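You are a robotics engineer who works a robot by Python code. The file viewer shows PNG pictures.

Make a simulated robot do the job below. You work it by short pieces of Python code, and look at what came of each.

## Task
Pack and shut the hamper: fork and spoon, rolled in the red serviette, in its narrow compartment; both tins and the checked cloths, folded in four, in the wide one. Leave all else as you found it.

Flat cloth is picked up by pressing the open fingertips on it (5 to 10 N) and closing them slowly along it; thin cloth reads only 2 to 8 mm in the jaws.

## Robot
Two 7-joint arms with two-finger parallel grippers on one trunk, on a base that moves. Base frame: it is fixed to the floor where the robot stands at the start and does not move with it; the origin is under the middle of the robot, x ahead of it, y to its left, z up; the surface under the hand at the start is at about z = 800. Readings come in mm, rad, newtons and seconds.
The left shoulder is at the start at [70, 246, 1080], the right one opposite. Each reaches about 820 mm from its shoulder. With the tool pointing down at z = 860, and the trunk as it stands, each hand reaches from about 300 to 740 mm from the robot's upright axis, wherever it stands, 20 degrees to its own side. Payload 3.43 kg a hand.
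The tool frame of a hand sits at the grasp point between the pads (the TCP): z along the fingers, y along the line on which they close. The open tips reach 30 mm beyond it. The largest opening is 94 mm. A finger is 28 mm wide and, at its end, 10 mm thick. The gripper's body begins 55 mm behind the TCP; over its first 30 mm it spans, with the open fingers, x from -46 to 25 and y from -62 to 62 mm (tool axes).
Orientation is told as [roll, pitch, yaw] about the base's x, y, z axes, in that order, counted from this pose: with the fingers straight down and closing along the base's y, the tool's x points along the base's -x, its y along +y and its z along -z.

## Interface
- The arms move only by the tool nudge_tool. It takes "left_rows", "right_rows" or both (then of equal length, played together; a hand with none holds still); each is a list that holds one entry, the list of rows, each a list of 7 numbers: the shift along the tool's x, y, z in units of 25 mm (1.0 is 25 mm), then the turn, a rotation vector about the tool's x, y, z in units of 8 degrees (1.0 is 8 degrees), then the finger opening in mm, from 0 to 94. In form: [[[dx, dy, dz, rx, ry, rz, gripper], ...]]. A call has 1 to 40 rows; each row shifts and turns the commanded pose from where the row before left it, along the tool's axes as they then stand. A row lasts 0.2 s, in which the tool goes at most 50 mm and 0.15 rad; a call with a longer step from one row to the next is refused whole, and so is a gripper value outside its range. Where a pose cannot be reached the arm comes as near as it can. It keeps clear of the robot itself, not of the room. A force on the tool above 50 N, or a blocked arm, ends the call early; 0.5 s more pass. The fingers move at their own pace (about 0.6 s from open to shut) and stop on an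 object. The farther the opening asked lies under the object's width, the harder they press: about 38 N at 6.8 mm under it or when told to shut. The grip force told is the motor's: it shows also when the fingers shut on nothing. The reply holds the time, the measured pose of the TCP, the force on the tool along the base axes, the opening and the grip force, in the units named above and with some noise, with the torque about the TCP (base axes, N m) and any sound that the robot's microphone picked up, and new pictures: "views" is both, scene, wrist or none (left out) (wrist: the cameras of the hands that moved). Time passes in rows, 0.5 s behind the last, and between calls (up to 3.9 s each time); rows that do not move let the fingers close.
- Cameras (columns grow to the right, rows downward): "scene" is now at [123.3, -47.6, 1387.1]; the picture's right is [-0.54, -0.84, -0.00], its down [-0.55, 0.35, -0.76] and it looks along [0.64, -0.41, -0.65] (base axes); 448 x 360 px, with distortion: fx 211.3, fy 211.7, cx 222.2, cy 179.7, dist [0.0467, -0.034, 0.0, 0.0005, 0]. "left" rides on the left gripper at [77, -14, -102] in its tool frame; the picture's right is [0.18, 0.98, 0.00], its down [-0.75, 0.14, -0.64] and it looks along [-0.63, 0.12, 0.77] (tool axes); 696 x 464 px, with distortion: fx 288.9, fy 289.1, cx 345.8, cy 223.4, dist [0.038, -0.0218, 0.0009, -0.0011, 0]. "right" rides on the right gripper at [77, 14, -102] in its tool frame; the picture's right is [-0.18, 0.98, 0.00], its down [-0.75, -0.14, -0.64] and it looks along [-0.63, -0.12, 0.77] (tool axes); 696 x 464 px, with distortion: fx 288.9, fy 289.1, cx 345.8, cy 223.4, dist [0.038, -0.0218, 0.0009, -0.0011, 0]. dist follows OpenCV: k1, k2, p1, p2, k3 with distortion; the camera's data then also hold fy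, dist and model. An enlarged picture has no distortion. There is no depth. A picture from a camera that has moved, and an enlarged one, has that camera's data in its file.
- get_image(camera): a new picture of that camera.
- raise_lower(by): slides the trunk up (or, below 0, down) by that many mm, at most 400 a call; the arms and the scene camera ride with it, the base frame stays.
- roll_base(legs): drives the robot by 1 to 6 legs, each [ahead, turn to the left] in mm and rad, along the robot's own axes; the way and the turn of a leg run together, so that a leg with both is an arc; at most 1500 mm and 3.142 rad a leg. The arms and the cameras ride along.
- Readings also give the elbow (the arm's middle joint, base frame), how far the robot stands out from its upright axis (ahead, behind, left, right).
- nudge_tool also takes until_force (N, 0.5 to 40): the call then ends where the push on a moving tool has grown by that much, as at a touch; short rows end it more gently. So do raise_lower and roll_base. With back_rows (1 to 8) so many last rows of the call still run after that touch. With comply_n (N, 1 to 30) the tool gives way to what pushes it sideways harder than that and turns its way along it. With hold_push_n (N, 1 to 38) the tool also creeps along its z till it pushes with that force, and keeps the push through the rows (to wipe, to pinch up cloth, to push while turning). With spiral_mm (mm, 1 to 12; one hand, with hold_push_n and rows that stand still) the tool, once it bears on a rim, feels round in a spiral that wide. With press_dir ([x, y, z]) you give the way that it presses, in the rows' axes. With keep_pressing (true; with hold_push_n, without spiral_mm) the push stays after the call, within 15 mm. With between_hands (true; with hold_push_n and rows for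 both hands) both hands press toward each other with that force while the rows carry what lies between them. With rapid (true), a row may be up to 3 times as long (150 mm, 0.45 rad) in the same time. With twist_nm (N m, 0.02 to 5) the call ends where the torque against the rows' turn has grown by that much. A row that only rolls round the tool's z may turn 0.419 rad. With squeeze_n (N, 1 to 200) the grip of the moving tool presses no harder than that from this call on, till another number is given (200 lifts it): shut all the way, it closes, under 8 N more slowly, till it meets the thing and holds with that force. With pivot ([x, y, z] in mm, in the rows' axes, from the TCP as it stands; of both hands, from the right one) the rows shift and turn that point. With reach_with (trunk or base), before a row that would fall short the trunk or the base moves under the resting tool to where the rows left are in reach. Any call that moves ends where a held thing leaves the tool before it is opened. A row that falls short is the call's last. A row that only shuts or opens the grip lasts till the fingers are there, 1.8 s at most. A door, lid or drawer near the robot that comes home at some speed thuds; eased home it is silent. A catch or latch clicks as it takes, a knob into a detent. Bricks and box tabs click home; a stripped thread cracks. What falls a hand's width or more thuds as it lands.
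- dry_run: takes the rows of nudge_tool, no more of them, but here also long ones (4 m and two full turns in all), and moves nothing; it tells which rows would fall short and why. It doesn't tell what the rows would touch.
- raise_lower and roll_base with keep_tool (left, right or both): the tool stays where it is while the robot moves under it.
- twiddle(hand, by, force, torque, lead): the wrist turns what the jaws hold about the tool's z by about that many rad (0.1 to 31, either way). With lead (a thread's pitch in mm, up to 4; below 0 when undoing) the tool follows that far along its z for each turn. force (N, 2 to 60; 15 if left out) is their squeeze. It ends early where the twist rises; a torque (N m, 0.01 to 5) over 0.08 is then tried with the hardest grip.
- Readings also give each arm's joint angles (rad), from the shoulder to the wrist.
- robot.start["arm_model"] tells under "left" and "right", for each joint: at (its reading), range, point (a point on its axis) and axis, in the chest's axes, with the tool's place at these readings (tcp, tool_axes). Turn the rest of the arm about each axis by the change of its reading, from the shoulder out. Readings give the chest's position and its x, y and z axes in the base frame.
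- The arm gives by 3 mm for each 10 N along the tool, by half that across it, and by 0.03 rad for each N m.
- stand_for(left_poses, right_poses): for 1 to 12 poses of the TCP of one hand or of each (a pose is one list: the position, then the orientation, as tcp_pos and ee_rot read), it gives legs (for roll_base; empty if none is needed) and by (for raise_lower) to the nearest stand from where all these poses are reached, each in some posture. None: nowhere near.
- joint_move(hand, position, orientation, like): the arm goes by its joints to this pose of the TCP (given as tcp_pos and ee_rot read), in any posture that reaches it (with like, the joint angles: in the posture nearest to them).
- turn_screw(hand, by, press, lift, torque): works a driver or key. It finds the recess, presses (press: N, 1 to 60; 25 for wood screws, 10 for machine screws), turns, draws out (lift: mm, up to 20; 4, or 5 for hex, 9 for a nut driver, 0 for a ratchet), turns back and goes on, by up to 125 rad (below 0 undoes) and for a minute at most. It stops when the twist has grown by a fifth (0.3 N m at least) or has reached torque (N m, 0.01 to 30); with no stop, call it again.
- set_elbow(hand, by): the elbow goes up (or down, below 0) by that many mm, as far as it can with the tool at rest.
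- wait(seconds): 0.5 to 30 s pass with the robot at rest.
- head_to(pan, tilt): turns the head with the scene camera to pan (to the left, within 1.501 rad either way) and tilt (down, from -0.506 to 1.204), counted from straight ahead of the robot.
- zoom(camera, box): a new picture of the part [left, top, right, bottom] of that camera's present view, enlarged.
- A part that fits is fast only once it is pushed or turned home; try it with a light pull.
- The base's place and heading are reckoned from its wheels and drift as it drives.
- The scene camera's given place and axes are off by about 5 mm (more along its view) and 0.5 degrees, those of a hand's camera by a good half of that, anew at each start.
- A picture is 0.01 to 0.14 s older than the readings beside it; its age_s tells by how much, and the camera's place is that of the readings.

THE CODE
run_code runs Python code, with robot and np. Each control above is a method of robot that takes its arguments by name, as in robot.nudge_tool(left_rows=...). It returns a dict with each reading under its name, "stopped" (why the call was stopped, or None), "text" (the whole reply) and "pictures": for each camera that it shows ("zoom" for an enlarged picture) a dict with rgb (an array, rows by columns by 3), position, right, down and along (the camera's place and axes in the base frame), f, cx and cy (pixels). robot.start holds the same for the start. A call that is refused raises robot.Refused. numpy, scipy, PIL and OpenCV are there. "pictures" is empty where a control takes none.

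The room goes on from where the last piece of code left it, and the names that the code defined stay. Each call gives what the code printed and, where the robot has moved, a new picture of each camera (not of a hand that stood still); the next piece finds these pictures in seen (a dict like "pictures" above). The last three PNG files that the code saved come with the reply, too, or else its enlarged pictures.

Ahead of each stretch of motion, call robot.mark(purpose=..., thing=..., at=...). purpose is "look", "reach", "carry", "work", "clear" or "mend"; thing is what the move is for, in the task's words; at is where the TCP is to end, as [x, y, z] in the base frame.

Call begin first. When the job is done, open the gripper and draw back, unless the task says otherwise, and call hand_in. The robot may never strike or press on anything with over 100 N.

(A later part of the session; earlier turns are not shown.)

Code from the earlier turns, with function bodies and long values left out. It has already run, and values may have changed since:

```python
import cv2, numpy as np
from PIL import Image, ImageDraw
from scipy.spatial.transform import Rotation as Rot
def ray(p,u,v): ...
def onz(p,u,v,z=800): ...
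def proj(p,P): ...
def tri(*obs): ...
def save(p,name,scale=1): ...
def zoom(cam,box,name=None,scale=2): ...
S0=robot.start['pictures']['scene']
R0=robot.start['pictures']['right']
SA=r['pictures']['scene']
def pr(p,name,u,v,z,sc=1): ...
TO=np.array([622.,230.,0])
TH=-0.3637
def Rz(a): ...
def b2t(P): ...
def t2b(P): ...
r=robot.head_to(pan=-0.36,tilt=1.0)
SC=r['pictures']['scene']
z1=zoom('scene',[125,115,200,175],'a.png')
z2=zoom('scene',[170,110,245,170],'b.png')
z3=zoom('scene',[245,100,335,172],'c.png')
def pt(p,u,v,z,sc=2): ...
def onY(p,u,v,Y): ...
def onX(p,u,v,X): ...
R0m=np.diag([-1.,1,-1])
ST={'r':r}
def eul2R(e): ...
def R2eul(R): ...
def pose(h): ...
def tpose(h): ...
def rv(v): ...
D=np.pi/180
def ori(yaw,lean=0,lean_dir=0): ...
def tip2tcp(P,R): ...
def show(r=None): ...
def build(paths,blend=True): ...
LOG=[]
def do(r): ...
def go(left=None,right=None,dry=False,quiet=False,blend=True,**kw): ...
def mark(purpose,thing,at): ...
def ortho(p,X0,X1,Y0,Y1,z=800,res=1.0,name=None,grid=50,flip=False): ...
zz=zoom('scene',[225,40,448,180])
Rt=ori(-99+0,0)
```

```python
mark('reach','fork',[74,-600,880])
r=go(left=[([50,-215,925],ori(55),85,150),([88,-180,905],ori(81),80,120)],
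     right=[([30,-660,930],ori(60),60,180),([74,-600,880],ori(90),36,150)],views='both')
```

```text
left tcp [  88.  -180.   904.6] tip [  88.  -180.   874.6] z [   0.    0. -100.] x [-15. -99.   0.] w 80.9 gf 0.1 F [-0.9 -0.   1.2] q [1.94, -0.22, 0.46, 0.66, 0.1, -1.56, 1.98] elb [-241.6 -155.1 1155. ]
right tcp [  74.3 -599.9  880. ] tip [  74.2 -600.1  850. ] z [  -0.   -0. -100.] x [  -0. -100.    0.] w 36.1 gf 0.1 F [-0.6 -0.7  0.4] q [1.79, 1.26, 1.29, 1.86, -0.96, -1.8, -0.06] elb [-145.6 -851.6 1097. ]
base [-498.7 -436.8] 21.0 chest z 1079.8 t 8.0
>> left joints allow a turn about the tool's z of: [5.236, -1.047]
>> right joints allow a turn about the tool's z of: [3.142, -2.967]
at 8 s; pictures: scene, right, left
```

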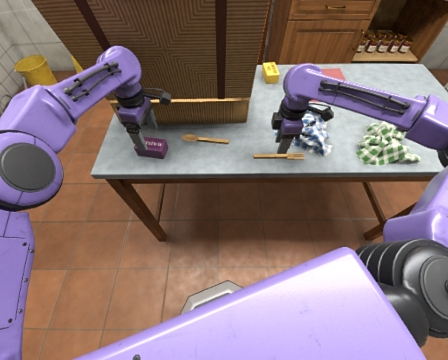

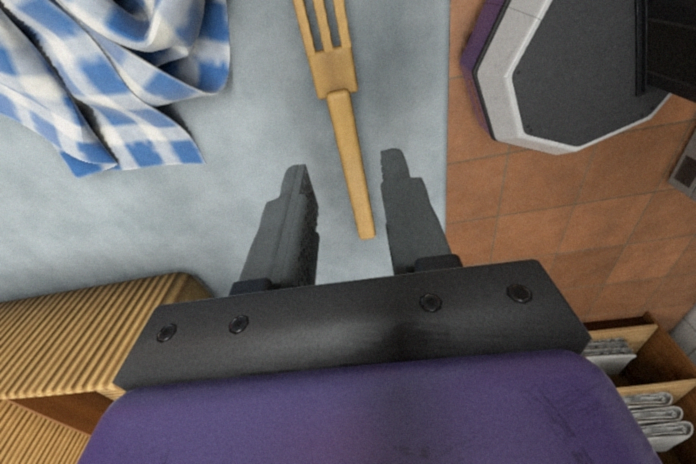

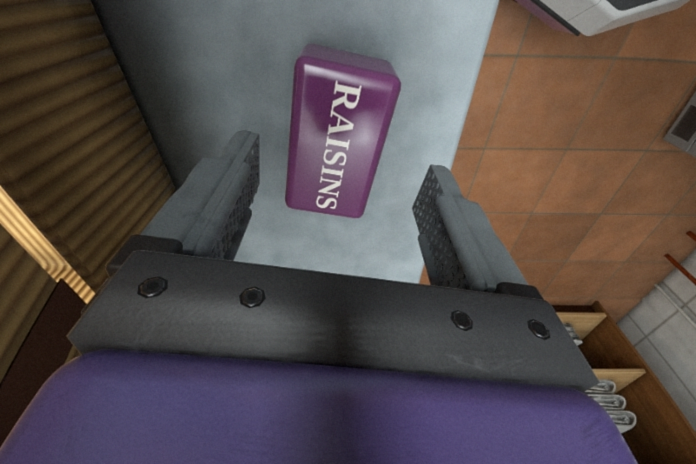

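```python
R1=seen['right'];L1=seen['left'];S1=seen['scene']
def T(p,u,v,z=800,sc=1): return b2t(onz(p,u/sc,v/sc,z))
def TT(*o):
    X,e=tri(*o); return b2t(X),e
print('fork end',T(R1,360,239,810),T(R1,375,238,810),'neck',T(R1,327,93,810),T(R1,349,90,810))
print('fork end tri',TT((R1,367.5,238.5),(z3,87/2,552/2)),'neck',TT((R1,338,91),(z3,427/2,551/2),(R0,420,190)))
print('blue corner',TT((R1,204,163),(z3,294/2,356/2)))
for uv in[(285,206),(363,219),(402,75),(295,55)]: print('tin',T(L1,*uv,845))
print(TT((L1,285,206),(z1,172/2,255/2)),TT((L1,363,219),(z1,105/2,392/2)))
for uv in[(449,10),(445,200)]: print('edge',T(R1,*uv))
for uv in[(499,0),(450,175)]: print('edge',T(L1,*uv))
for uv in [(478,60),(497,138),(556,154),(650,112),(537,0)]: print('base',onz(R1,*uv,250),onz(R1,*uv,300))
zz=zoom('scene',[245,50,448,180])
ortho(zz,-20,680,-1400,-500,res=0.8,name='a.png')
z4=zoom('scene',[350,100,448,178],'b.png')
```

```text
fork end [  77.8 -517.4  810. ] [  65.7 -516.2  810. ] neck [  78.8 -631.2  810. ] [  66.3 -630.4  810. ]
fork end tri (array([  70.9, -520.1,  812.7]), [0.8, 0.8]) neck (array([  71.7, -633.1,  813.1]), [1.3, 1.2, 0.4])
blue corner (array([ 168.5, -602.8,  806.1]), [1.6, 1.6])
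tin [ 128.9 -138.4  845. ]
tin [  74.1 -128.5  845. ]
tin [  60.9 -223.   845. ]
tin [ 114.4 -230.   845. ]
(array([ 129.9, -135.4,  839.5]), [0.9, 0.9]) (array([  74. , -130.8,  845.5]), [1.5, 1.5])
edge [  10.4 -655.4  800. ]
edge [   8.5 -536.4  800. ]
edge [   4.3 -252.5  800. ]
edge [   2.  -140.5  800. ]
base [ 256.6 -154.2  250. ] [ 269.  -172.6  300. ]
base [263.4  53.6 250. ] [275.2  21.1 300. ]
base [138.8 184.  250. ] [159.2 142.6 300. ]
base [-75.7 182.4 250. ] [-40.7 141.1 300. ]
base [ 127.4 -199.   250. ] [ 148.5 -214.3  300. ]
at 8 s; pictures: a.png, b.png
```

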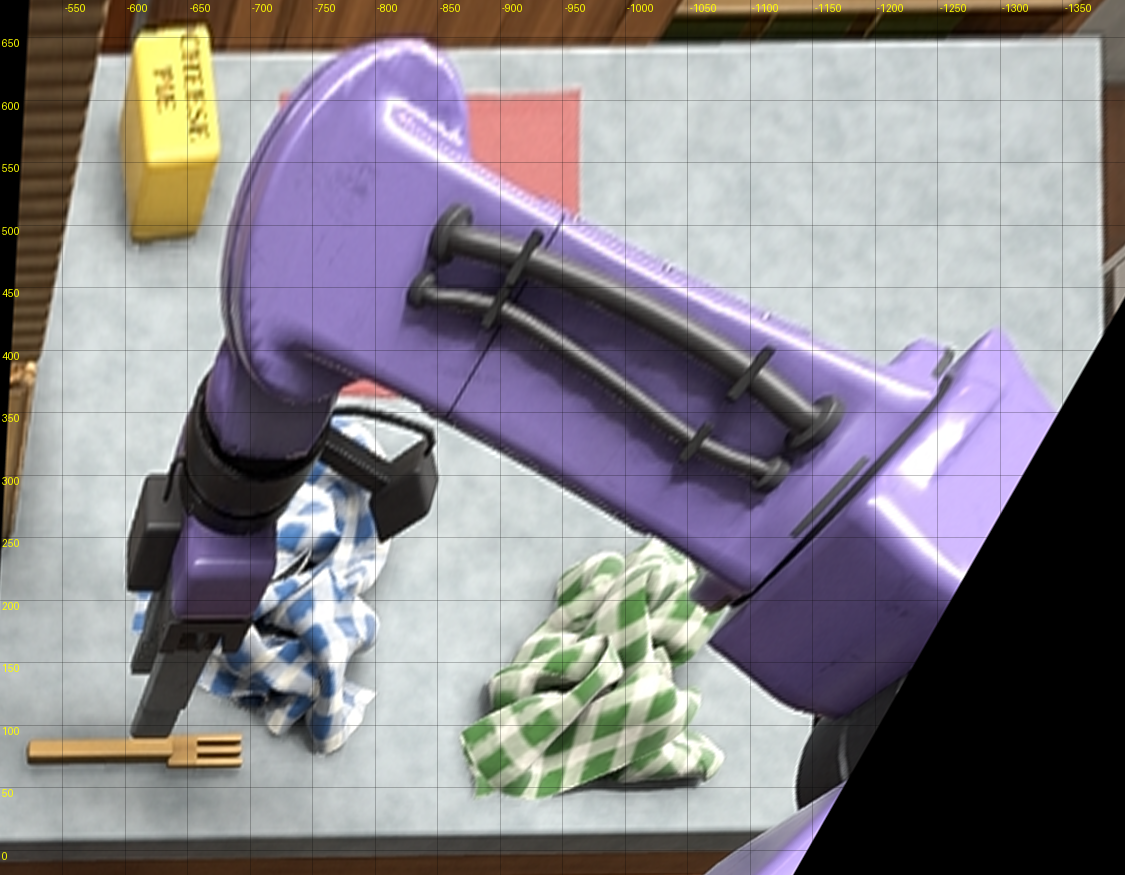

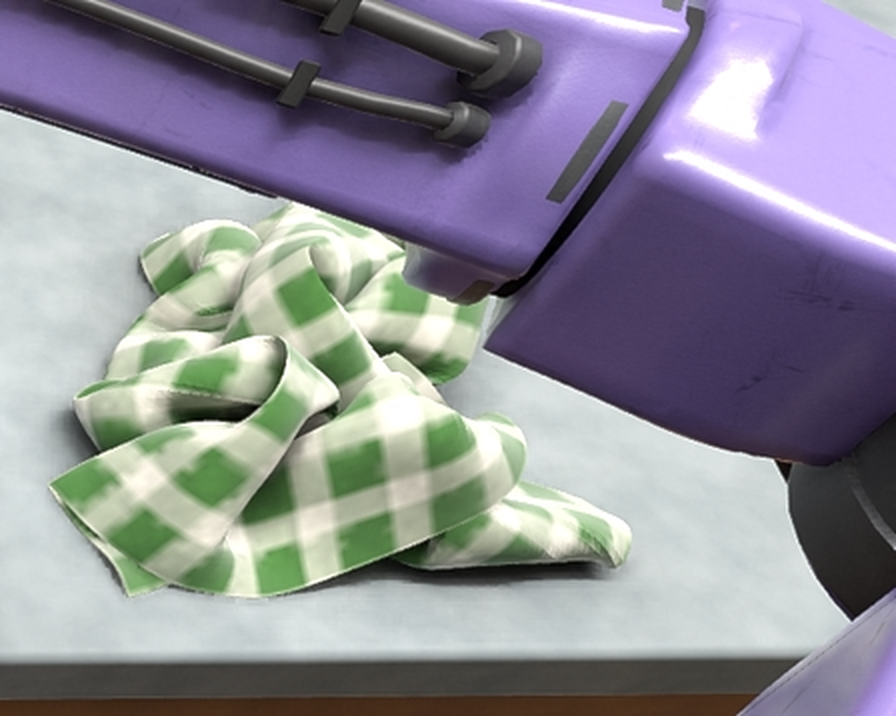

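```python
mark('reach','fork',[72,-603,831])
r=go(left=[([94.5,-180,885],ori(81),76,90),([94.5,-180,850],None,None,90)],
     right=[([72,-603,860],ori(90),34,90),([72,-603,839],None,None,70)],quiet=True)
r=go(right=[([72,-603,824],None,None,12)],until_force=4,views='wrist')
```

```text
STOPPED: stopped in row 8 (right hand): the force on the tool changed by as much as was asked; the commanded pose now lies on the row's line, as far along as the tool got
left tcp [  94.2 -179.5  850.1] tip [  94.2 -179.5  820.1] z [   0.    0. -100.] x [-15. -99.   0.] w 76.0 gf 0.0 F [0.  0.  0.5] q [1.79, -0.25, 0.41, 0.55, 0.07, -1.51, 1.94] elb [-232.8 -161.4 1113. ]
right tcp [  72.5 -602.9  830.3] tip [  72.5 -603.1  800.3] z [  -0.   -0. -100.] x [  -0. -100.    0.] w 33.1 gf 0.1 F [-0.1 -0.1  1.1] q [1.72, 1.26, 1.23, 1.85, -1.09, -1.64, -0.13] elb [-144.1 -849.9 1087. ]
base [-498.7 -436.8] 21.0 chest z 1079.7 t 11.7
>> right joints allow a turn about the tool's z of: [3.142, -2.793]
>> stopped in row 8 (right hand): the force on the tool changed by as much as was asked; the commanded pose now lies on the row's line, as far along as the tool got
at 12 s; pictures: scene, right, left
```

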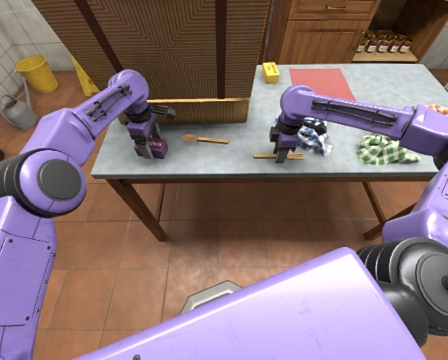

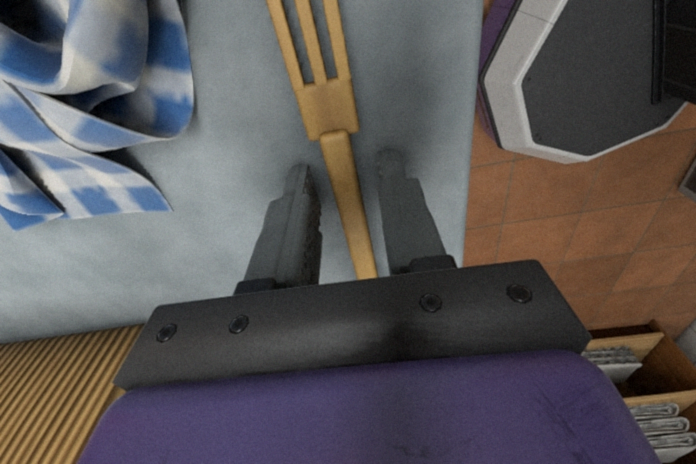

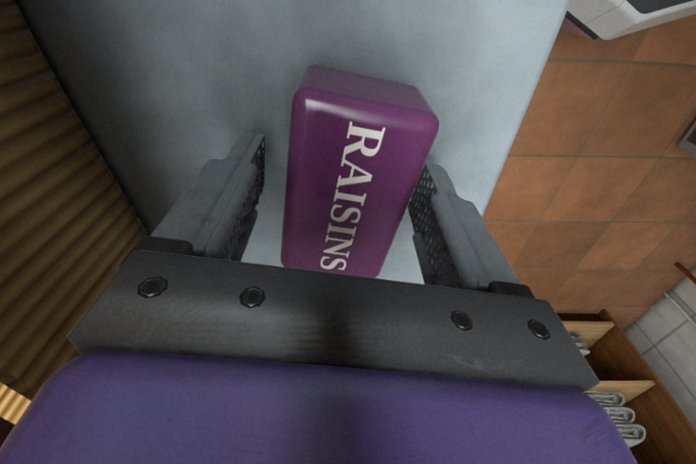

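```python
def grip(left=None,right=None,rows=1,quiet=False,**kw):
    a={}
    for h,g in(('left',left),('right',right)):
        if g is not None: a[h+'_rows']=[[[0,0,0,0,0,0,float(g)]]*rows]; ST['g'][h]=float(g)
    r=do(robot.nudge_tool(**a,**kw))
    if not quiet: show()
    return r
mark('reach','fork and raisin tin',[72,-603,831])
go(right=[([72.3,-603,831.5],ori(90),30,20)],quiet=True)
grip(left=0,right=0,squeeze_n=20)
for X in (240,255,270):
    go(right=[([72,-603,900],None,None),([X,-860,900],ori(0),None),([X,-860,832],None,None)],dry=True)
```

```text
left tcp [  94.6 -179.7  850.6] tip [  94.6 -179.7  820.6] z [   0.    0. -100.] x [-15. -99.   0.] w 55.9 gf 17.5 F [-0.8  0.4  0.6] q [1.78, -0.26, 0.41, 0.54, 0.07, -1.51, 1.95] elb [-232.8 -161.4 1112. ]
right tcp [  71.8 -602.8  831. ] tip [  71.8 -602.6  801. ] z [  -0.    1. -100.] x [  -0. -100.   -0.] w 12.9 gf 18.1 F [-0.   0.1  0.2] q [1.72, 1.26, 1.24, 1.85, -1.09, -1.64, -0.14] elb [-144.7 -851.1 1087. ]
base [-498.7 -436.8] 21.0 chest z 1079.8 t 13.8
>> left_mean force: [-0.31, 0.34, 0.8]
>> right_mean force: [-0.16, -0.23, 0.11]
>> left joints allow a turn about the tool's z of: [5.236, -1.047]
>> right joints allow a turn about the tool's z of: [3.142, -2.793]
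dry 18 rows: ['every row is in reach']
dry 18 rows: ['right hand would fall short: row 15, 16 (row 15: the arm is stretched; short by 8.0 mm and 0.035 rad; no clear posture reaches the last pose from here; it does with the base 100.0 mm ahead and 0.0 to the left; it does with the tool turned by [-0.192, -0.489, 0.0] rad about the base axes; with reach_with the robot looks for a place from which the rows are in reach)']
dry 18 rows: ['right hand would fall short: row 15, 16 (row 15: the arm is stretched; short by 22.0 mm and 0.105 rad; no clear posture reaches the last pose from here; it does with the base 200.0 mm ahead and 0.0 to the left; it does with the tool turned by [-0.192, -0.489, 0.0] rad about the base axes; with reach_with the robot looks for a place from which the rows are in reach)']
at 14 s; pictures: scene, right, left
```

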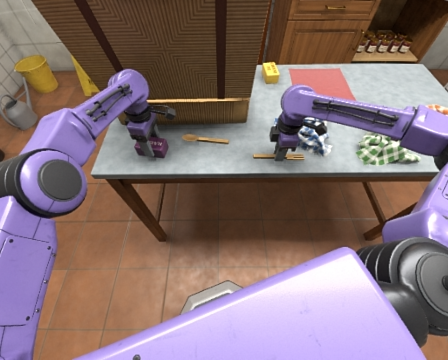

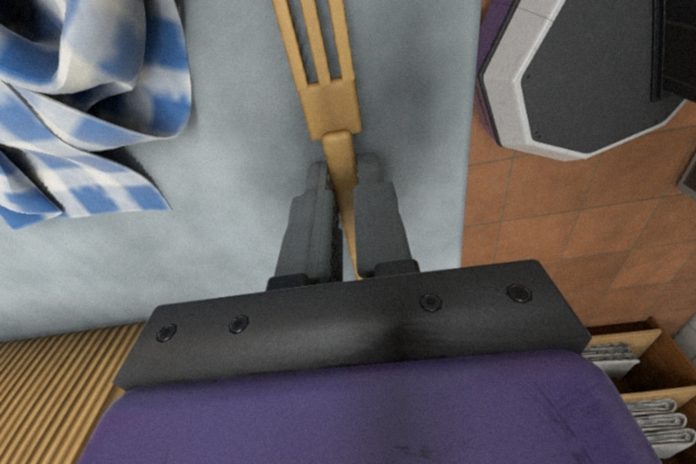

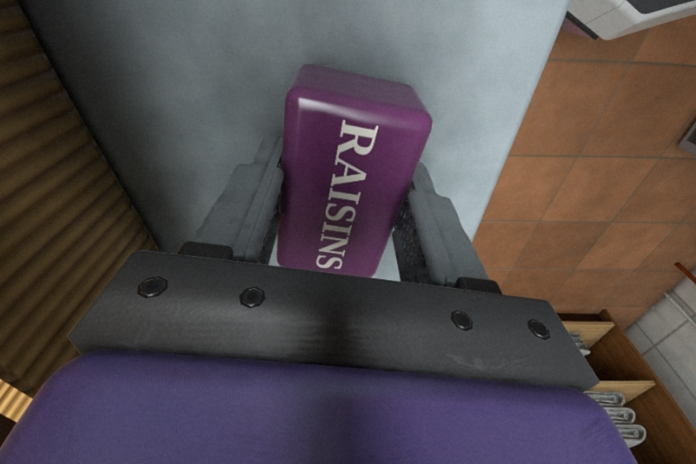

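```python
mark('carry','fork',[240,-862,832])
r=go(left=[([85,-180,890],ori(81),None,120),([-40,-160,960],ori(60),None,200),([-200,-120,1000],ori(30),None,200),([-215,-114,1000],ori(21),None,100)],
     right=[([72,-605,890],ori(90),None,120),([150,-760,910],ori(45),None,200),([238,-860,870],ori(0),None,200),([240,-862,833],ori(0),None,60)],views='both')
```

```text
left tcp [-215.2 -114.3 1000.2] tip [-215.1 -114.3  970.2] z [   0.    0. -100.] x [-93. -36.  -0.] w 55.9 gf 17.3 F [-0.1  0.3 -1.6] q [2.85, 0.76, 0.56, 2.23, -0.44, -1.45, 1.31] elb [-505.9   24.7 1286. ]
right tcp [ 238.  -862.5  831.7] tip [ 238.1 -862.4  801.7] z [   0.    0. -100.] x [-100.   -0.   -0.] w 12.9 gf 18.5 F [-0.   0.4  0.5] q [1.59, 0.73, -0.02, 0.2, 0.51, -1.66, 0.13] elb [ -75.1 -744.4 1055. ]
base [-498.7 -436.8] 21.0 chest z 1080.3 t 20.3
>> left joints allow a turn about the tool's z of: [5.411, -1.745]
>> right joints allow a turn about the tool's z of: [0.0, 0.0]
at 20 s; pictures: scene, right, left
```

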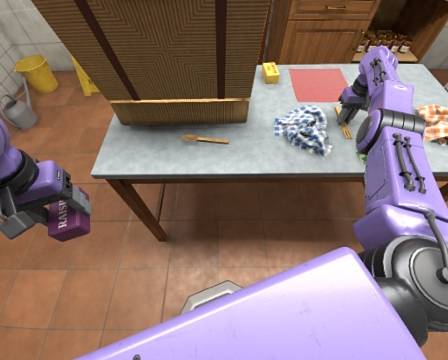

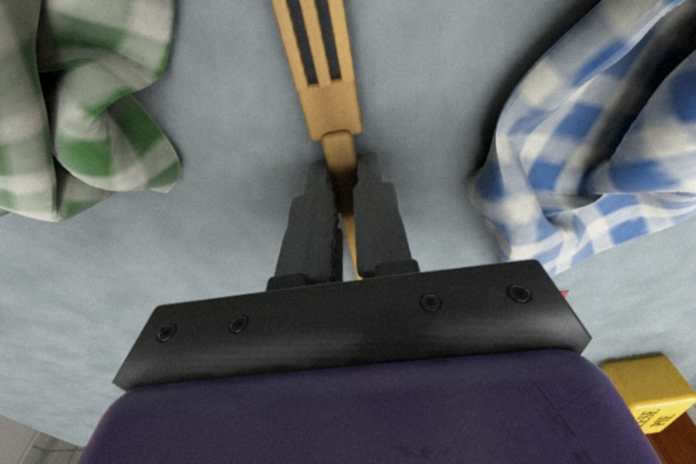

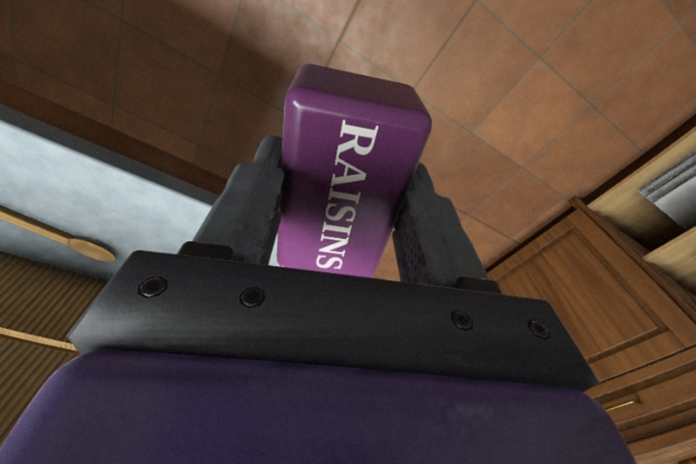

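```python
mark('clear','fork',[232,-860,890])
grip(right=34,quiet=True)
Rs=ori(82.9,8,-7)
mark('reach','spoon',tip2tcp([138,-361,835],Rs))
r=go(right=[([232,-858,885],ori(0),34,130),([120,-640,915],ori(45,5,0),34,220),([85,-430,900],Rs,30,220),(tip2tcp([138,-361,835],Rs),Rs,28,110)],views='both')
```

```text
left tcp [-215.4 -114.1 1000.3] tip [-215.3 -114.1  970.3] z [   0.    0. -100.] x [-93. -36.  -0.] w 55.9 gf 18.2 F [-0.1  0.4 -1.3] q [2.85, 0.75, 0.56, 2.22, -0.44, -1.45, 1.3] elb [-506.8   24.3 1285. ]
right tcp [ 132.5 -360.4  865.3] tip [ 136.7 -360.9  835.6] z [ 14.  -2. -99.] x [-12. -99.  -0.] w 28.1 gf 0.0 F [-1.  -0.7  0.3] q [2.2, -0.04, 0.26, 1.29, -0.1, -0.99, -0.41] elb [-119.7 -534.5 1228. ]
base [-498.7 -436.8] 21.0 chest z 1079.9 t 25.4
>> right joints allow a turn about the tool's z of: [2.094, -3.142]
at 25 s; pictures: scene, right
```

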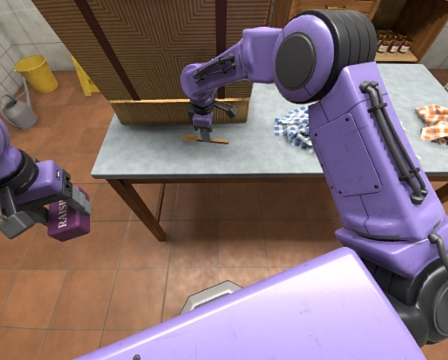

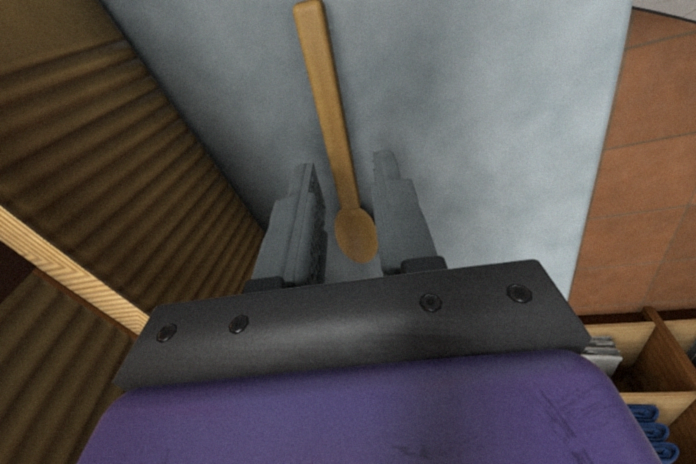

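```python
R2=seen['right']
a=T(R2,307.5,3,811);b=T(R2,349,207,811);c=T(R2,361,263,808)
print(a,b,c)
d=(a-b)/np.linalg.norm(a-b); gp=b+d*32; print(gp,np.degrees(np.arctan2(-d[1],-d[0])))
tgt=tip2tcp([gp[0]+0.8,gp[1],804.3],Rs)
mark('reach','spoon',tgt)
r=go(right=[(tgt+[-1,0,10],Rs,25,70),(tgt,Rs,25,25)],quiet=True)
grip(right=0,squeeze_n=20,views='wrist')
```

```text
[ 134.2 -432.8  811. ] [ 149.7 -322.9  811. ] [ 158.4 -262.9  808. ]
[ 145.3 -354.5  811. ] 81.98918124976872
left tcp [-215.3 -114.1 1000.2] tip [-215.3 -114.   970.2] z [   0.    0. -100.] x [-93. -36.  -0.] w 55.9 gf 18.1 F [-0.   0.3 -1.4] q [2.85, 0.75, 0.56, 2.22, -0.44, -1.45, 1.3] elb [-506.8   24.3 1285. ]
right tcp [ 140.8 -353.5  834.9] tip [ 144.9 -354.   805.2] z [ 14.  -1. -99.] x [-12. -99.  -0.] w 13.3 gf 18.5 F [-0.8 -0.4  0.8] q [2.11, -0.06, 0.25, 1.21, -0.1, -0.97, -0.42] elb [-109.3 -525.2 1203. ]
base [-498.7 -436.8] 21.0 chest z 1079.9 t 28.0
>> left_mean force: [0.04, 0.45, -1.28]
>> right_mean force: [-0.55, 0.18, 1.09]
>> right joints allow a turn about the tool's z of: [2.269, -3.142]
at 28 s; pictures: scene, right
```

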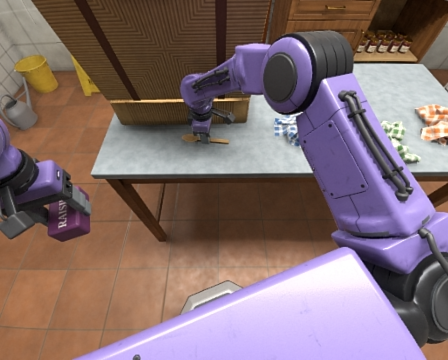

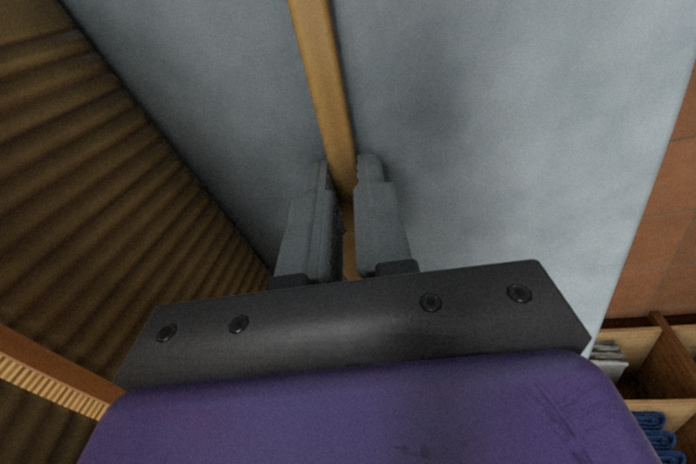

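```python
mark('carry','spoon',[-73,-488,1000])
r=go(right=[([128,-354,875],Rs,None,110),([40,-420,950],ori(55,4,0),None,200),([-73,-488,1000],ori(21),None,170)],views='both')
S2=seen['scene']
for n,u,v in[('can',20,130),('bucket',45,92),('sign',100,96),('sign2',85,96),('cab foot',14,183)]: print(n,T(S2,u,v,0))
print(r['stands out'])
```

```text
left tcp [-215.1 -114.  1000.2] tip [-215.1 -114.   970.2] z [   0.    0. -100.] x [-93. -36.  -0.] w 55.9 gf 17.4 F [-0.4 -0.6 -1.3] q [2.85, 0.75, 0.56, 2.23, -0.44, -1.45, 1.3] elb [-506.8   24.3 1286. ]
right tcp [ -73.6 -488.3  999.4] tip [ -73.5 -488.3  969.4] z [   0.   -0. -100.] x [-93. -36.  -0.] w 13.3 gf 18.5 F [-0.3 -0.1  0.1] q [2.96, 0.61, 0.43, 2.23, -0.35, -1.31, 1.13] elb [-225.1 -760.8 1316. ]
base [-498.7 -436.8] 21.0 chest z 1080.2 t 30.9
>> right joints allow a turn about the tool's z of: [1.745, -5.411]
can [1012.1 1390.7    0. ]
bucket [1554.7 1411.2    0. ]
sign [1493.3  826.7    0. ]
sign2 [1491.3  976.7    0. ]
cab foot [ 458.8 1149.4    0. ]
[440.0, 270.0, 510.0, 480.0]
at 31 s; pictures: scene, right
```

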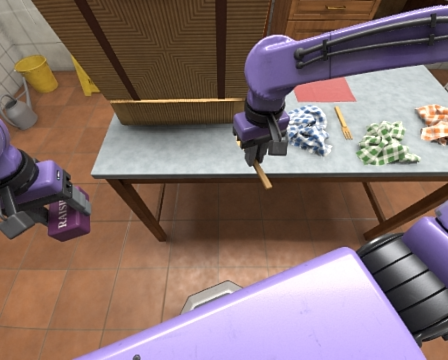

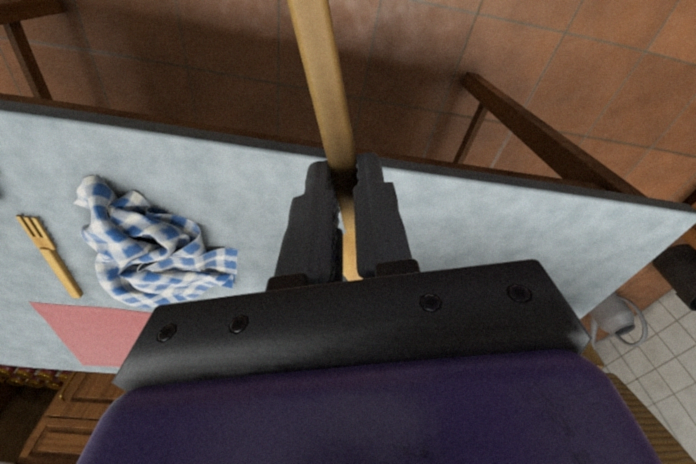

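```python
mark('carry','raisin tin and spoon',[880,400,1000])
r=do(robot.roll_base(legs=[[0,69*D],[537,0],[785,-90*D],[550,0]]))
show()
r=do(robot.head_to(pan=-0.9,tilt=0.65)); S3=r['pictures']['scene']; save(S3,'a.png',2.5)
```

```text
left tcp [ 937.2  727.5 1000.1] tip [937.2 727.4 970.1] z [  -0.   -0. -100.] x [-100.    6.    0.] w 55.9 gf 17.5 F [-0.3  0.8 -0.7] q [2.85, 0.75, 0.56, 2.22, -0.43, -1.45, 1.3] elb [ 730.1  974.5 1286. ]
right tcp [908.8 327.8 999.6] tip [908.8 327.9 969.6] z [   0.    0. -100.] x [-100.    6.    0.] w 12.9 gf 18.5 F [-0.4  0.9 -0.3] q [2.95, 0.62, 0.44, 2.23, -0.35, -1.33, 1.14] elb [ 658.1  140.3 1314. ]
base [546.1 555.4] -3.9 chest z 1080.4 t 44.0
>> cut short: leg 3
at 45 s; pictures: scene, right, left, a.png
```

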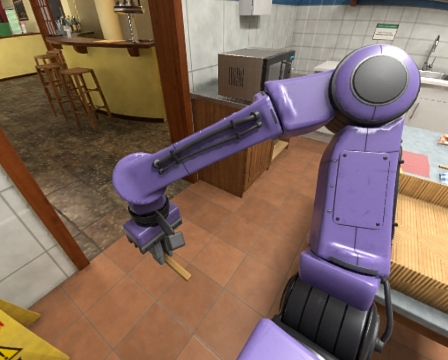

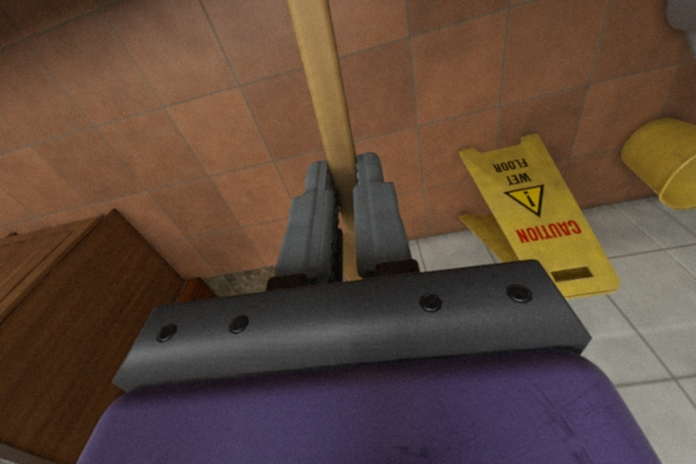

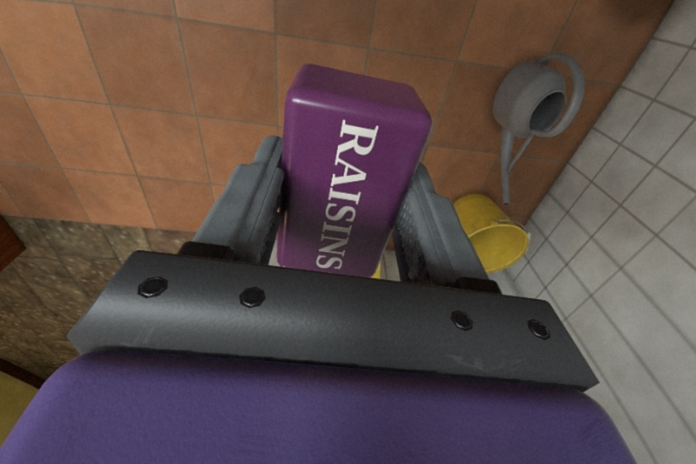

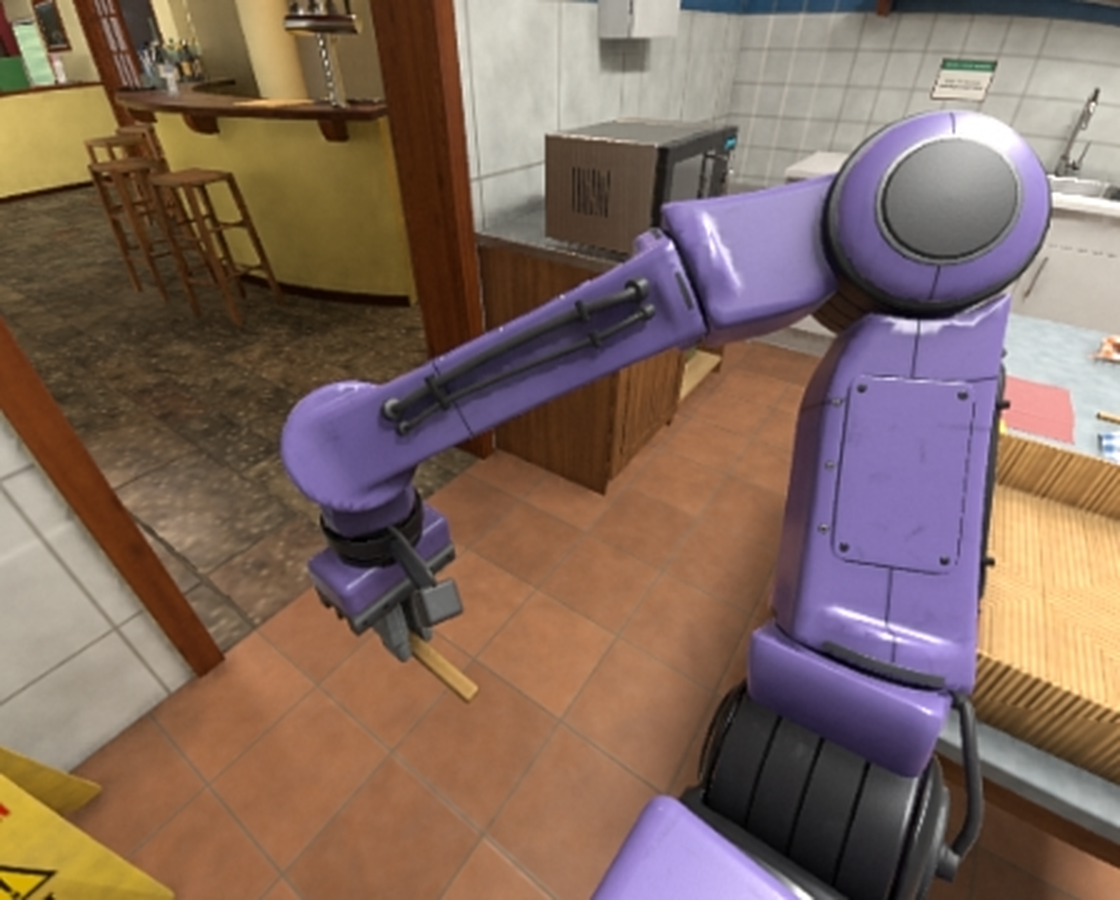

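```python
print(LOG[-2])
for n,u,v,z in[('cab foot',605,492,0),('cab foot back',495,447,0),('cab far',672,420,0),('post',222,660,0),('post2',490,455,0),('table edge',1120,835,800),('table edge',940,745,800),('red',1074,443,800),('red',1068,390,800),('sign',175,895,0),('sign',100,790,0)]: print(n,T(S3,u,v,z,2.5))
R3=seen['right']
for n,u,v in[('cab',113,210),('sign',460,152),('sign',536,134)]: print(n,T(R3,u,v,0))
```

```text
clock: 44.0
left_tcp_pos: [1756.7, 576.5, 1000.1]
left_ee_rot: [-0.002, 0.002, -0.424]
left_wrist_force: [0.0, 0.9, -0.7]
left_torque: [-0.11, 0.02, 0.01]
left_grip_width: 55.9
left_gripper_force: 17.5
left_joint angles: [2.852, 0.752, 0.559, 2.224, -0.431, -1.449, 1.3]
left_elbow: [1651.0, 881.0, 1286.0]
right_tcp_pos: [1588.0, 213.1, 999.6]
right_ee_rot: [0.003, 0.0, -0.428]
right_wrist_force: [-0.1, 1.0, -0.3]
right_torque: [-0.16, -0.02, 0.01]
right_grip_width: 12.9
right_gripper_force: 18.5
right_joint angles: [2.951, 0.623, 0.44, 2.229, -0.351, -1.326, 1.141]
right_elbow: [1287.0, 127.0, 1314.0]
trunk travel left (down, up): [-660.0, 180.0]
robot x, y, heading: [1330.0, 554.8, -0.432]
stands out: [440.0, 270.0, 510.0, 480.0]
chest position: [1328.1, 554.0, 1080.4]
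chest axes: [[0.9081, -0.4187, -0.0008], [0.4187, 0.9081, -0.0002], [0.0009, -0.0001, 1.0]]
head pan, tilt: [-0.358, 0.998]
cut short: leg 3
cab foot [1367.5 -918.3    0. ]
cab foot back [1913.9 -899.9    0. ]
cab far [ 1364.1 -1534.      0. ]
post [1905.7  312.1    0. ]
post2 [1894.9 -843.6    0. ]
table edge [296.9  28.4 800. ]
table edge [458.9  27.7 800. ]
red [ 304.8 -730.7  800. ]
red [ 302.7 -963.5  800. ]
sign [1472.3  659.2    0. ]
sign [1818.6  660.1    0. ]
cab [1375.7 -914.7    0. ]
sign [1473.8  672.3    0. ]
sign [1469.9  959.4    0. ]
at 45 s; pictures: none, as the robot has not moved
```

```python
z5=zoom('scene',[368,115,448,200],'a.png')
z6=zoom('scene',[330,180,448,360],'b.png')
for n,u,v,z in[('wall top',1002,432,900),('wall top',1118,462,900),('wall bot',1000,483,810),('wall bot',1118,522,810),('near wall top',980,655,900),('near wall top',1118,707,900),('near wall bot',960,718,800),('near wall bot',1118,790,800)]: print(n,T(S3,u,v,z,2.5))
```

```text
wall top [ 455.5 -498.4  900. ]
wall top [ 309.2 -506.4  900. ]
wall bot [ 420.6 -499.2  810. ]
wall bot [ 265.9 -494.4  810. ]
near wall top [465.5 -19.6 900. ]
near wall top [351.  -29.4 900. ]
near wall bot [443.5 -17.6 800. ]
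near wall bot [297.6 -21.5 800. ]
at 45 s; pictures: a.png, b.png
```

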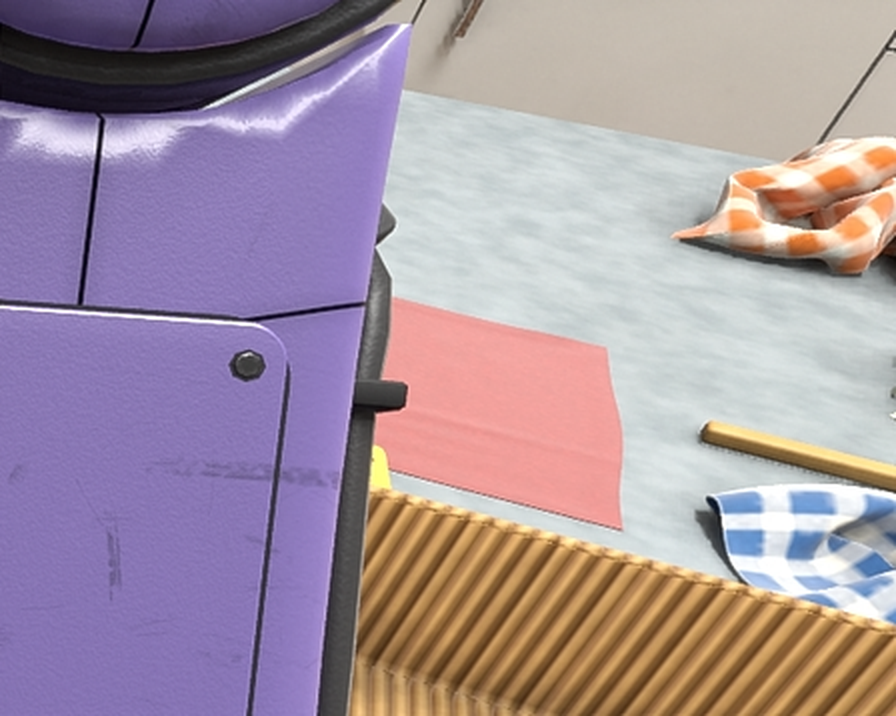

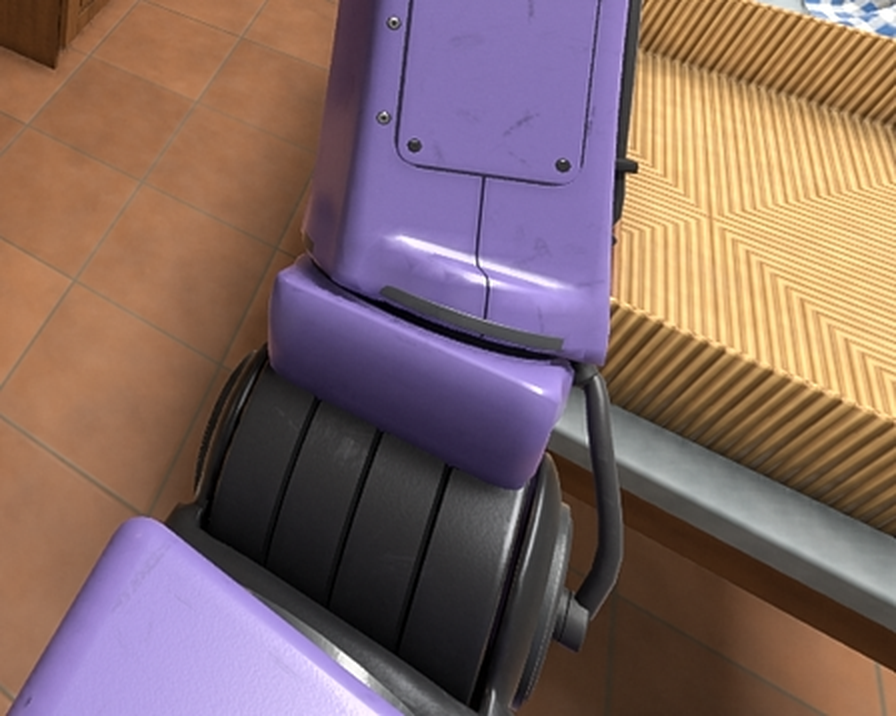

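```python
mark('carry','raisin tin and spoon',[500,-730,1000])
r=do(robot.roll_base(legs=[[751,-86.1*D],[465,0],[205,-90*D]]))
show()
r=do(robot.head_to(pan=0.0,tilt=0.9)); S4=r['pictures']['scene']; save(S4,'a.png',2.5)
```

```text
left tcp [ 465.4 -709.8 1000.4] tip [ 465.5 -709.8  970.4] z [   0.   -0. -100.] x [100.  -6.   0.] w 55.9 gf 17.6 F [ 0.7 -0.4 -1.8] q [2.85, 0.75, 0.56, 2.22, -0.43, -1.45, 1.3] elb [ 672.2 -956.4 1287. ]
right tcp [ 493.8 -310.   999.5] tip [ 493.8 -310.1  969.5] z [  -0.   -0. -100.] x [100.  -6.  -0.] w 12.9 gf 18.8 F [ 0.   0.  -0.3] q [2.96, 0.62, 0.44, 2.23, -0.35, -1.32, 1.14] elb [ 744.2 -122.3 1314. ]
base [ 861.6 -531.9] 176.1 chest z 1080.4 t 56.0
>> cut short: leg 1, 3
at 58 s; pictures: scene, right, left, a.png
```

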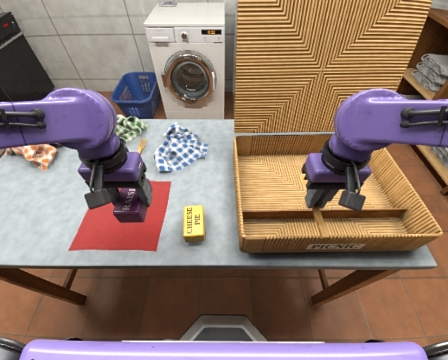

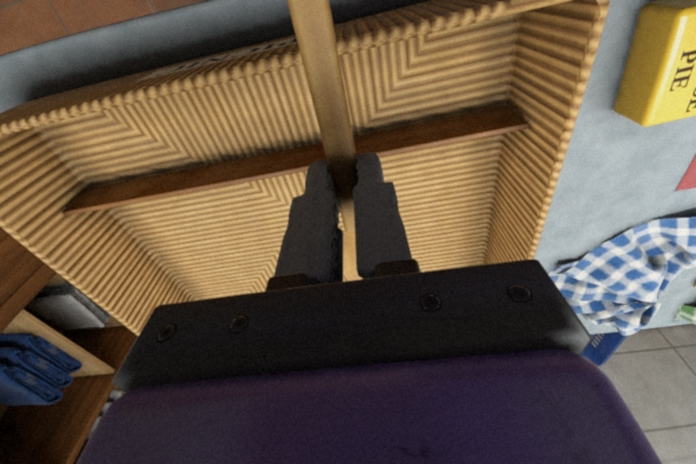

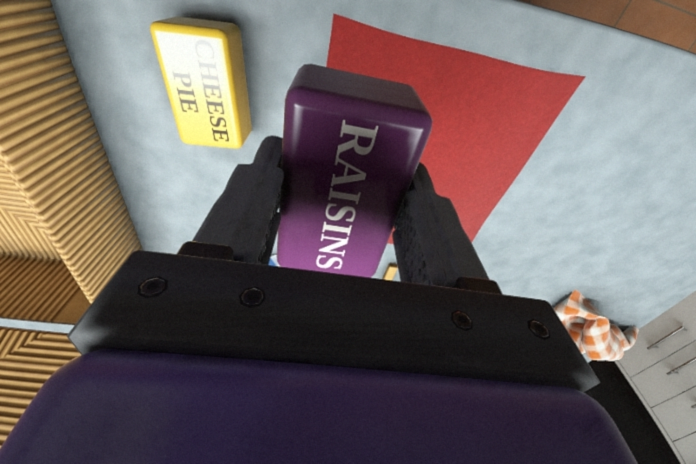

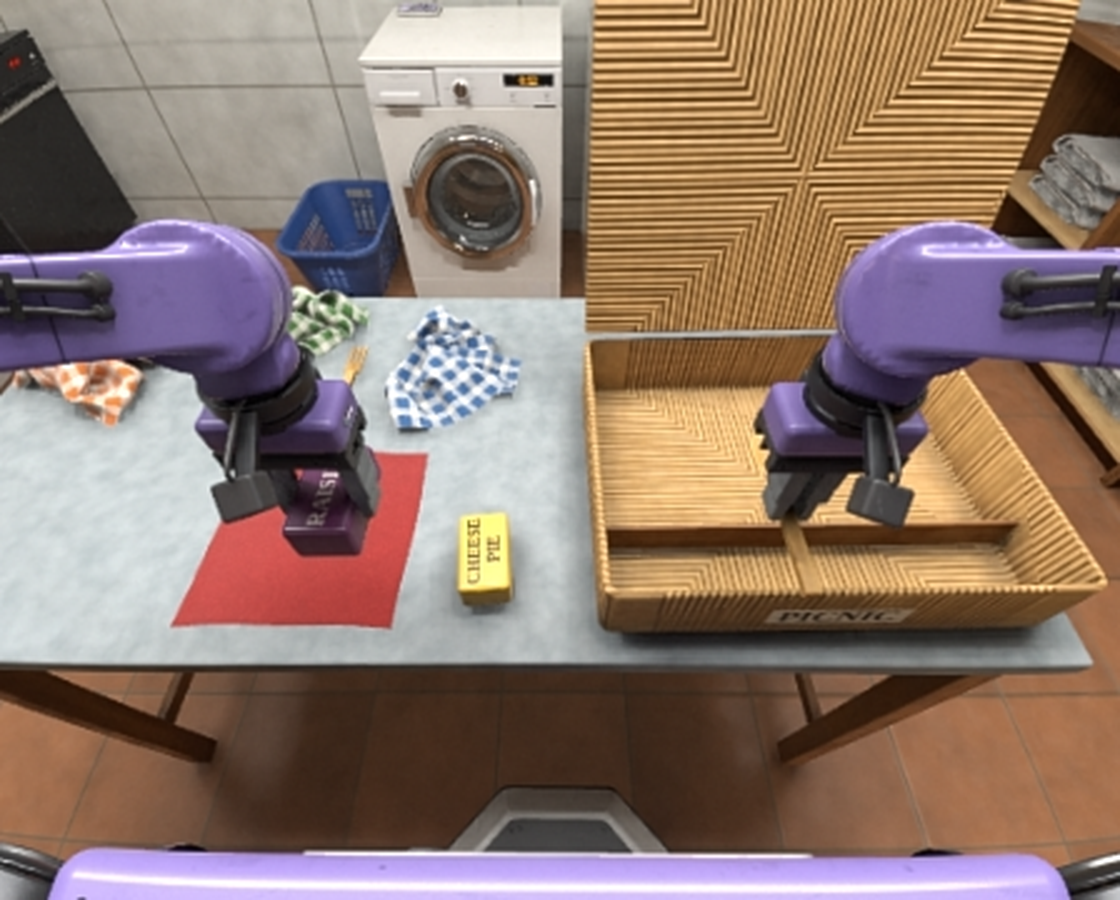

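```python
za=zoom('scene',[224,120,448,290],'a.png')
zb=zoom('scene',[50,150,240,290],'b.png')
for u,v in[(0,663),(300,663),(600,664),(900,666),(1090,664),(585,298),(360,298)]: print(T(S4,u,v,800,2.5))
```

```text
[  523.2 -1094.7   800. ]
[ 542.6 -780.3  800. ]
[ 565.8 -470.   800. ]
[ 586.6 -162.1  800. ]
[599.6  37.2 800. ]
[ -58.4 -421.6  800. ]
[ -83.3 -818.4  800. ]
at 58 s; pictures: a.png, b.png
```

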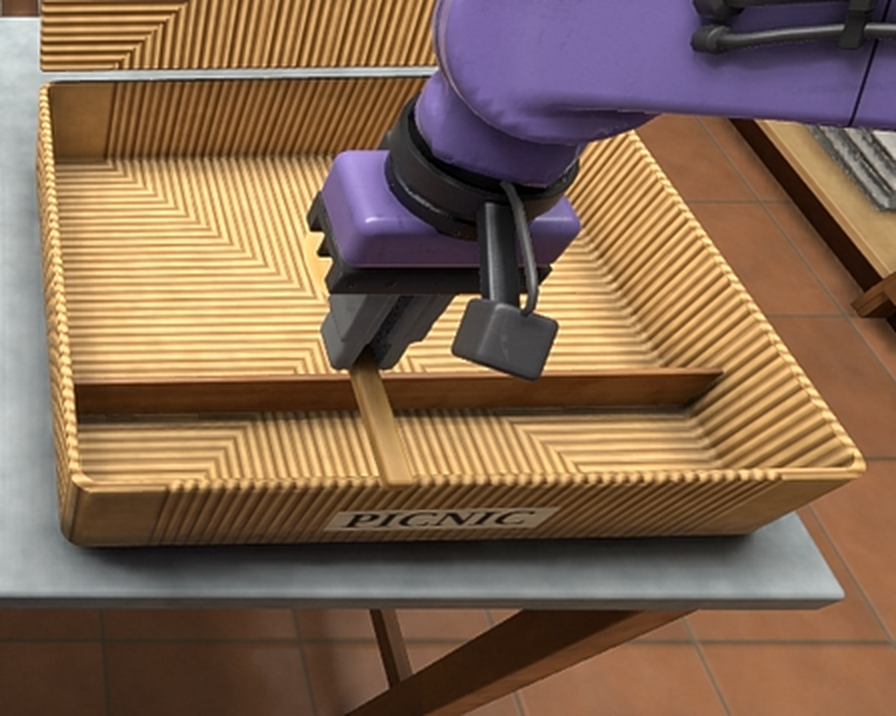

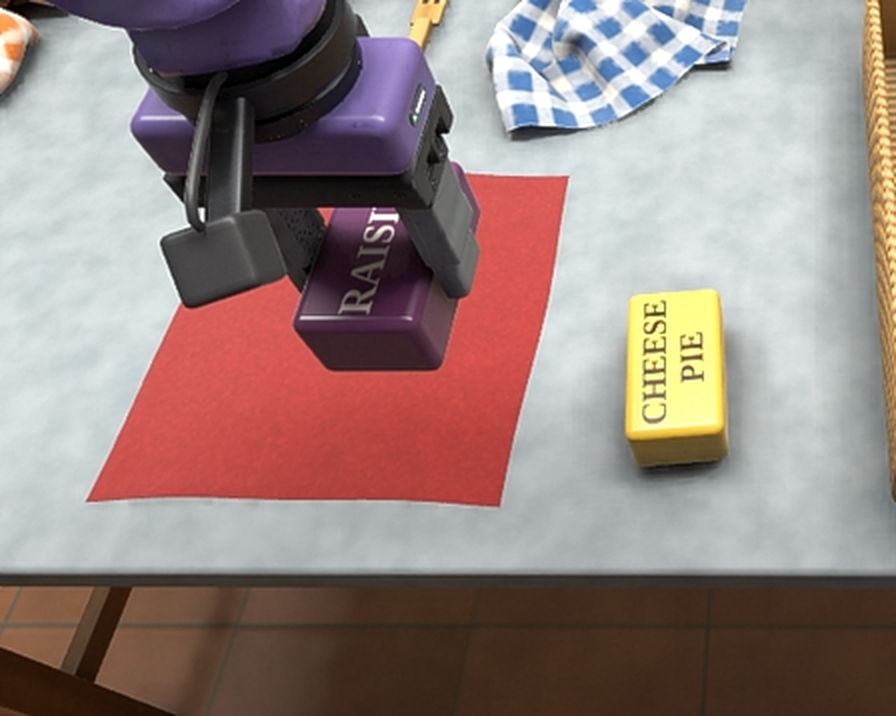

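```python
def setframe(A,B,C=None,Yc=0):
    """A,B: base-frame points on near table edge (A right, B left); C: a base point whose table Y is Yc"""
    global TO,TH
    d=(B-A)[:2]; d/=np.linalg.norm(d); TH=float(np.arctan2(d[1],d[0])-np.pi/2)
    C=A if C is None else C
    o=A[:2]+d*(((C-A)[:2]@d)-Yc); TO=np.r_[o,0]; ST['cmd']={}
setframe(pt(za,843,595,800),pt(zb,0,573,800))
print(TO,TH); show()
R4=seen['right'];L4=seen['left']
for n,p,u,v,z in[('edge',za,0,597,800),('edge',zb,896,575,800),('H front left bottom',za,68,545,800),('H fr bottom',za,748,535,800),('rim fl',za,72,488,895),('rim fr',za,866,470,895),('rim bl',za,42,82,895),('floor bl',za,55,161,808),
 ('div bot l',za,78,416,808),('div bot r',za,690,403,808),('div top l',za,76,381,860),('div top r',za,722,371,860),
 ('red',zb,86,501,800),('red',zb,500,507,800),('red',zb,569,176,800),('red mid',zb,300,498,800),('cheese bl',zb,636,467,800),('cheese br',zb,728,460,800),('ch t',zb,626,440,845),('ch t',zb,725,433,845),('ch t',zb,718,289,845),('ch t',zb,629,294,845),('blue corner',zb,510,137,800)]: print(n,T(p,u,v,z,2))
print('rim fl',TT((za,72/2,488/2),(R4,605,0)),'div top l',TT((za,76/2,381/2),(R4,527,127)),'div top r',TT((za,722/2,371/2),(R4,64,211)))
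print('red',TT((zb,86/2,501/2),(L4,585,76)),TT((zb,500/2,507/2),(L4,334,14)))
print('cheese',TT((zb,718/2,289/2),(L4,181,143)),TT((zb,629/2,294/2),(L4,243,149)))
print('far edge',T(S4,585,298,800,2.5))
```

```text
[1196.    54.3    0. ] -3.5726329456459442
left tcp [  82.5  757.3 1000.5] tip [ 82.5 757.3 970.5] z [  -0.   -0. -100.] x [-100.   -1.    0.] w 55.9 gf 16.8 F [-0.4  0.4 -1.6] q [2.85, 0.75, 0.56, 2.22, -0.43, -1.45, 1.3] elb [-140.2  989.2 1287. ]
right tcp [ 81.3 356.5 999.7] tip [ 81.3 356.6 969.7] z [  -0.    0. -100.] x [-100.   -1.    0.] w 12.9 gf 18.9 F [ 0.   0.  -0.5] q [2.96, 0.62, 0.44, 2.23, -0.35, -1.32, 1.14] elb [-155.8  152.1 1314. ]
base [-300.5  552.9] 360.0 chest z 1080.4 t 57.6
edge [ -1.2 552.7 800. ]
edge [ -1.2 510.6 800. ]
H front left bottom [ 33.  506.3 800. ]
H fr bottom [ 39.8  40.2 800. ]
rim fl [ 33.2 510.5 895. ]
rim fr [ 44.5  33.4 895. ]
rim bl [399.4 515.  895. ]
floor bl [390.6 499.2 808. ]
div bot l [126.1 494.3 808. ]
div bot r [136.8  35.4 808. ]
div top l [125.7 499.8 860. ]
div top r [133.6  48.4 860. ]
red [ 40.  973.2 800. ]
red [ 36.5 735.  800. ]
red [276.4 731.3 800. ]
red mid [ 41.7 851.  800. ]
cheese bl [ 60.1 659.8 800. ]
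cheese br [ 64.3 606.1 800. ]
ch t [ 57.4 658.9 845. ]
ch t [ 61.4 604.7 845. ]
ch t [154.  613.9 845. ]
ch t [150.5 667.7 845. ]
blue corner [313.1 780.5 800. ]
rim fl (array([ 36. , 511.3, 895.7]), [2.9, 2.9]) div top l (array([122.3, 500.6, 866.8]), [0.4, 0.4]) div top r (array([139.7,  37.9, 849.2]), [0.2, 0.2])
red (array([ 27.2, 948.5, 836.4]), [1.4, 1.4]) (array([ 31.2, 735.1, 806.9]), [3.5, 3.5])
cheese (array([151.8, 613.9, 845.1]), [1.9, 1.9]) (array([149.8, 668.6, 840.9]), [2.8, 2.8])
far edge [624.8 504.8 800. ]
at 58 s; pictures: none, as the robot has not moved
```

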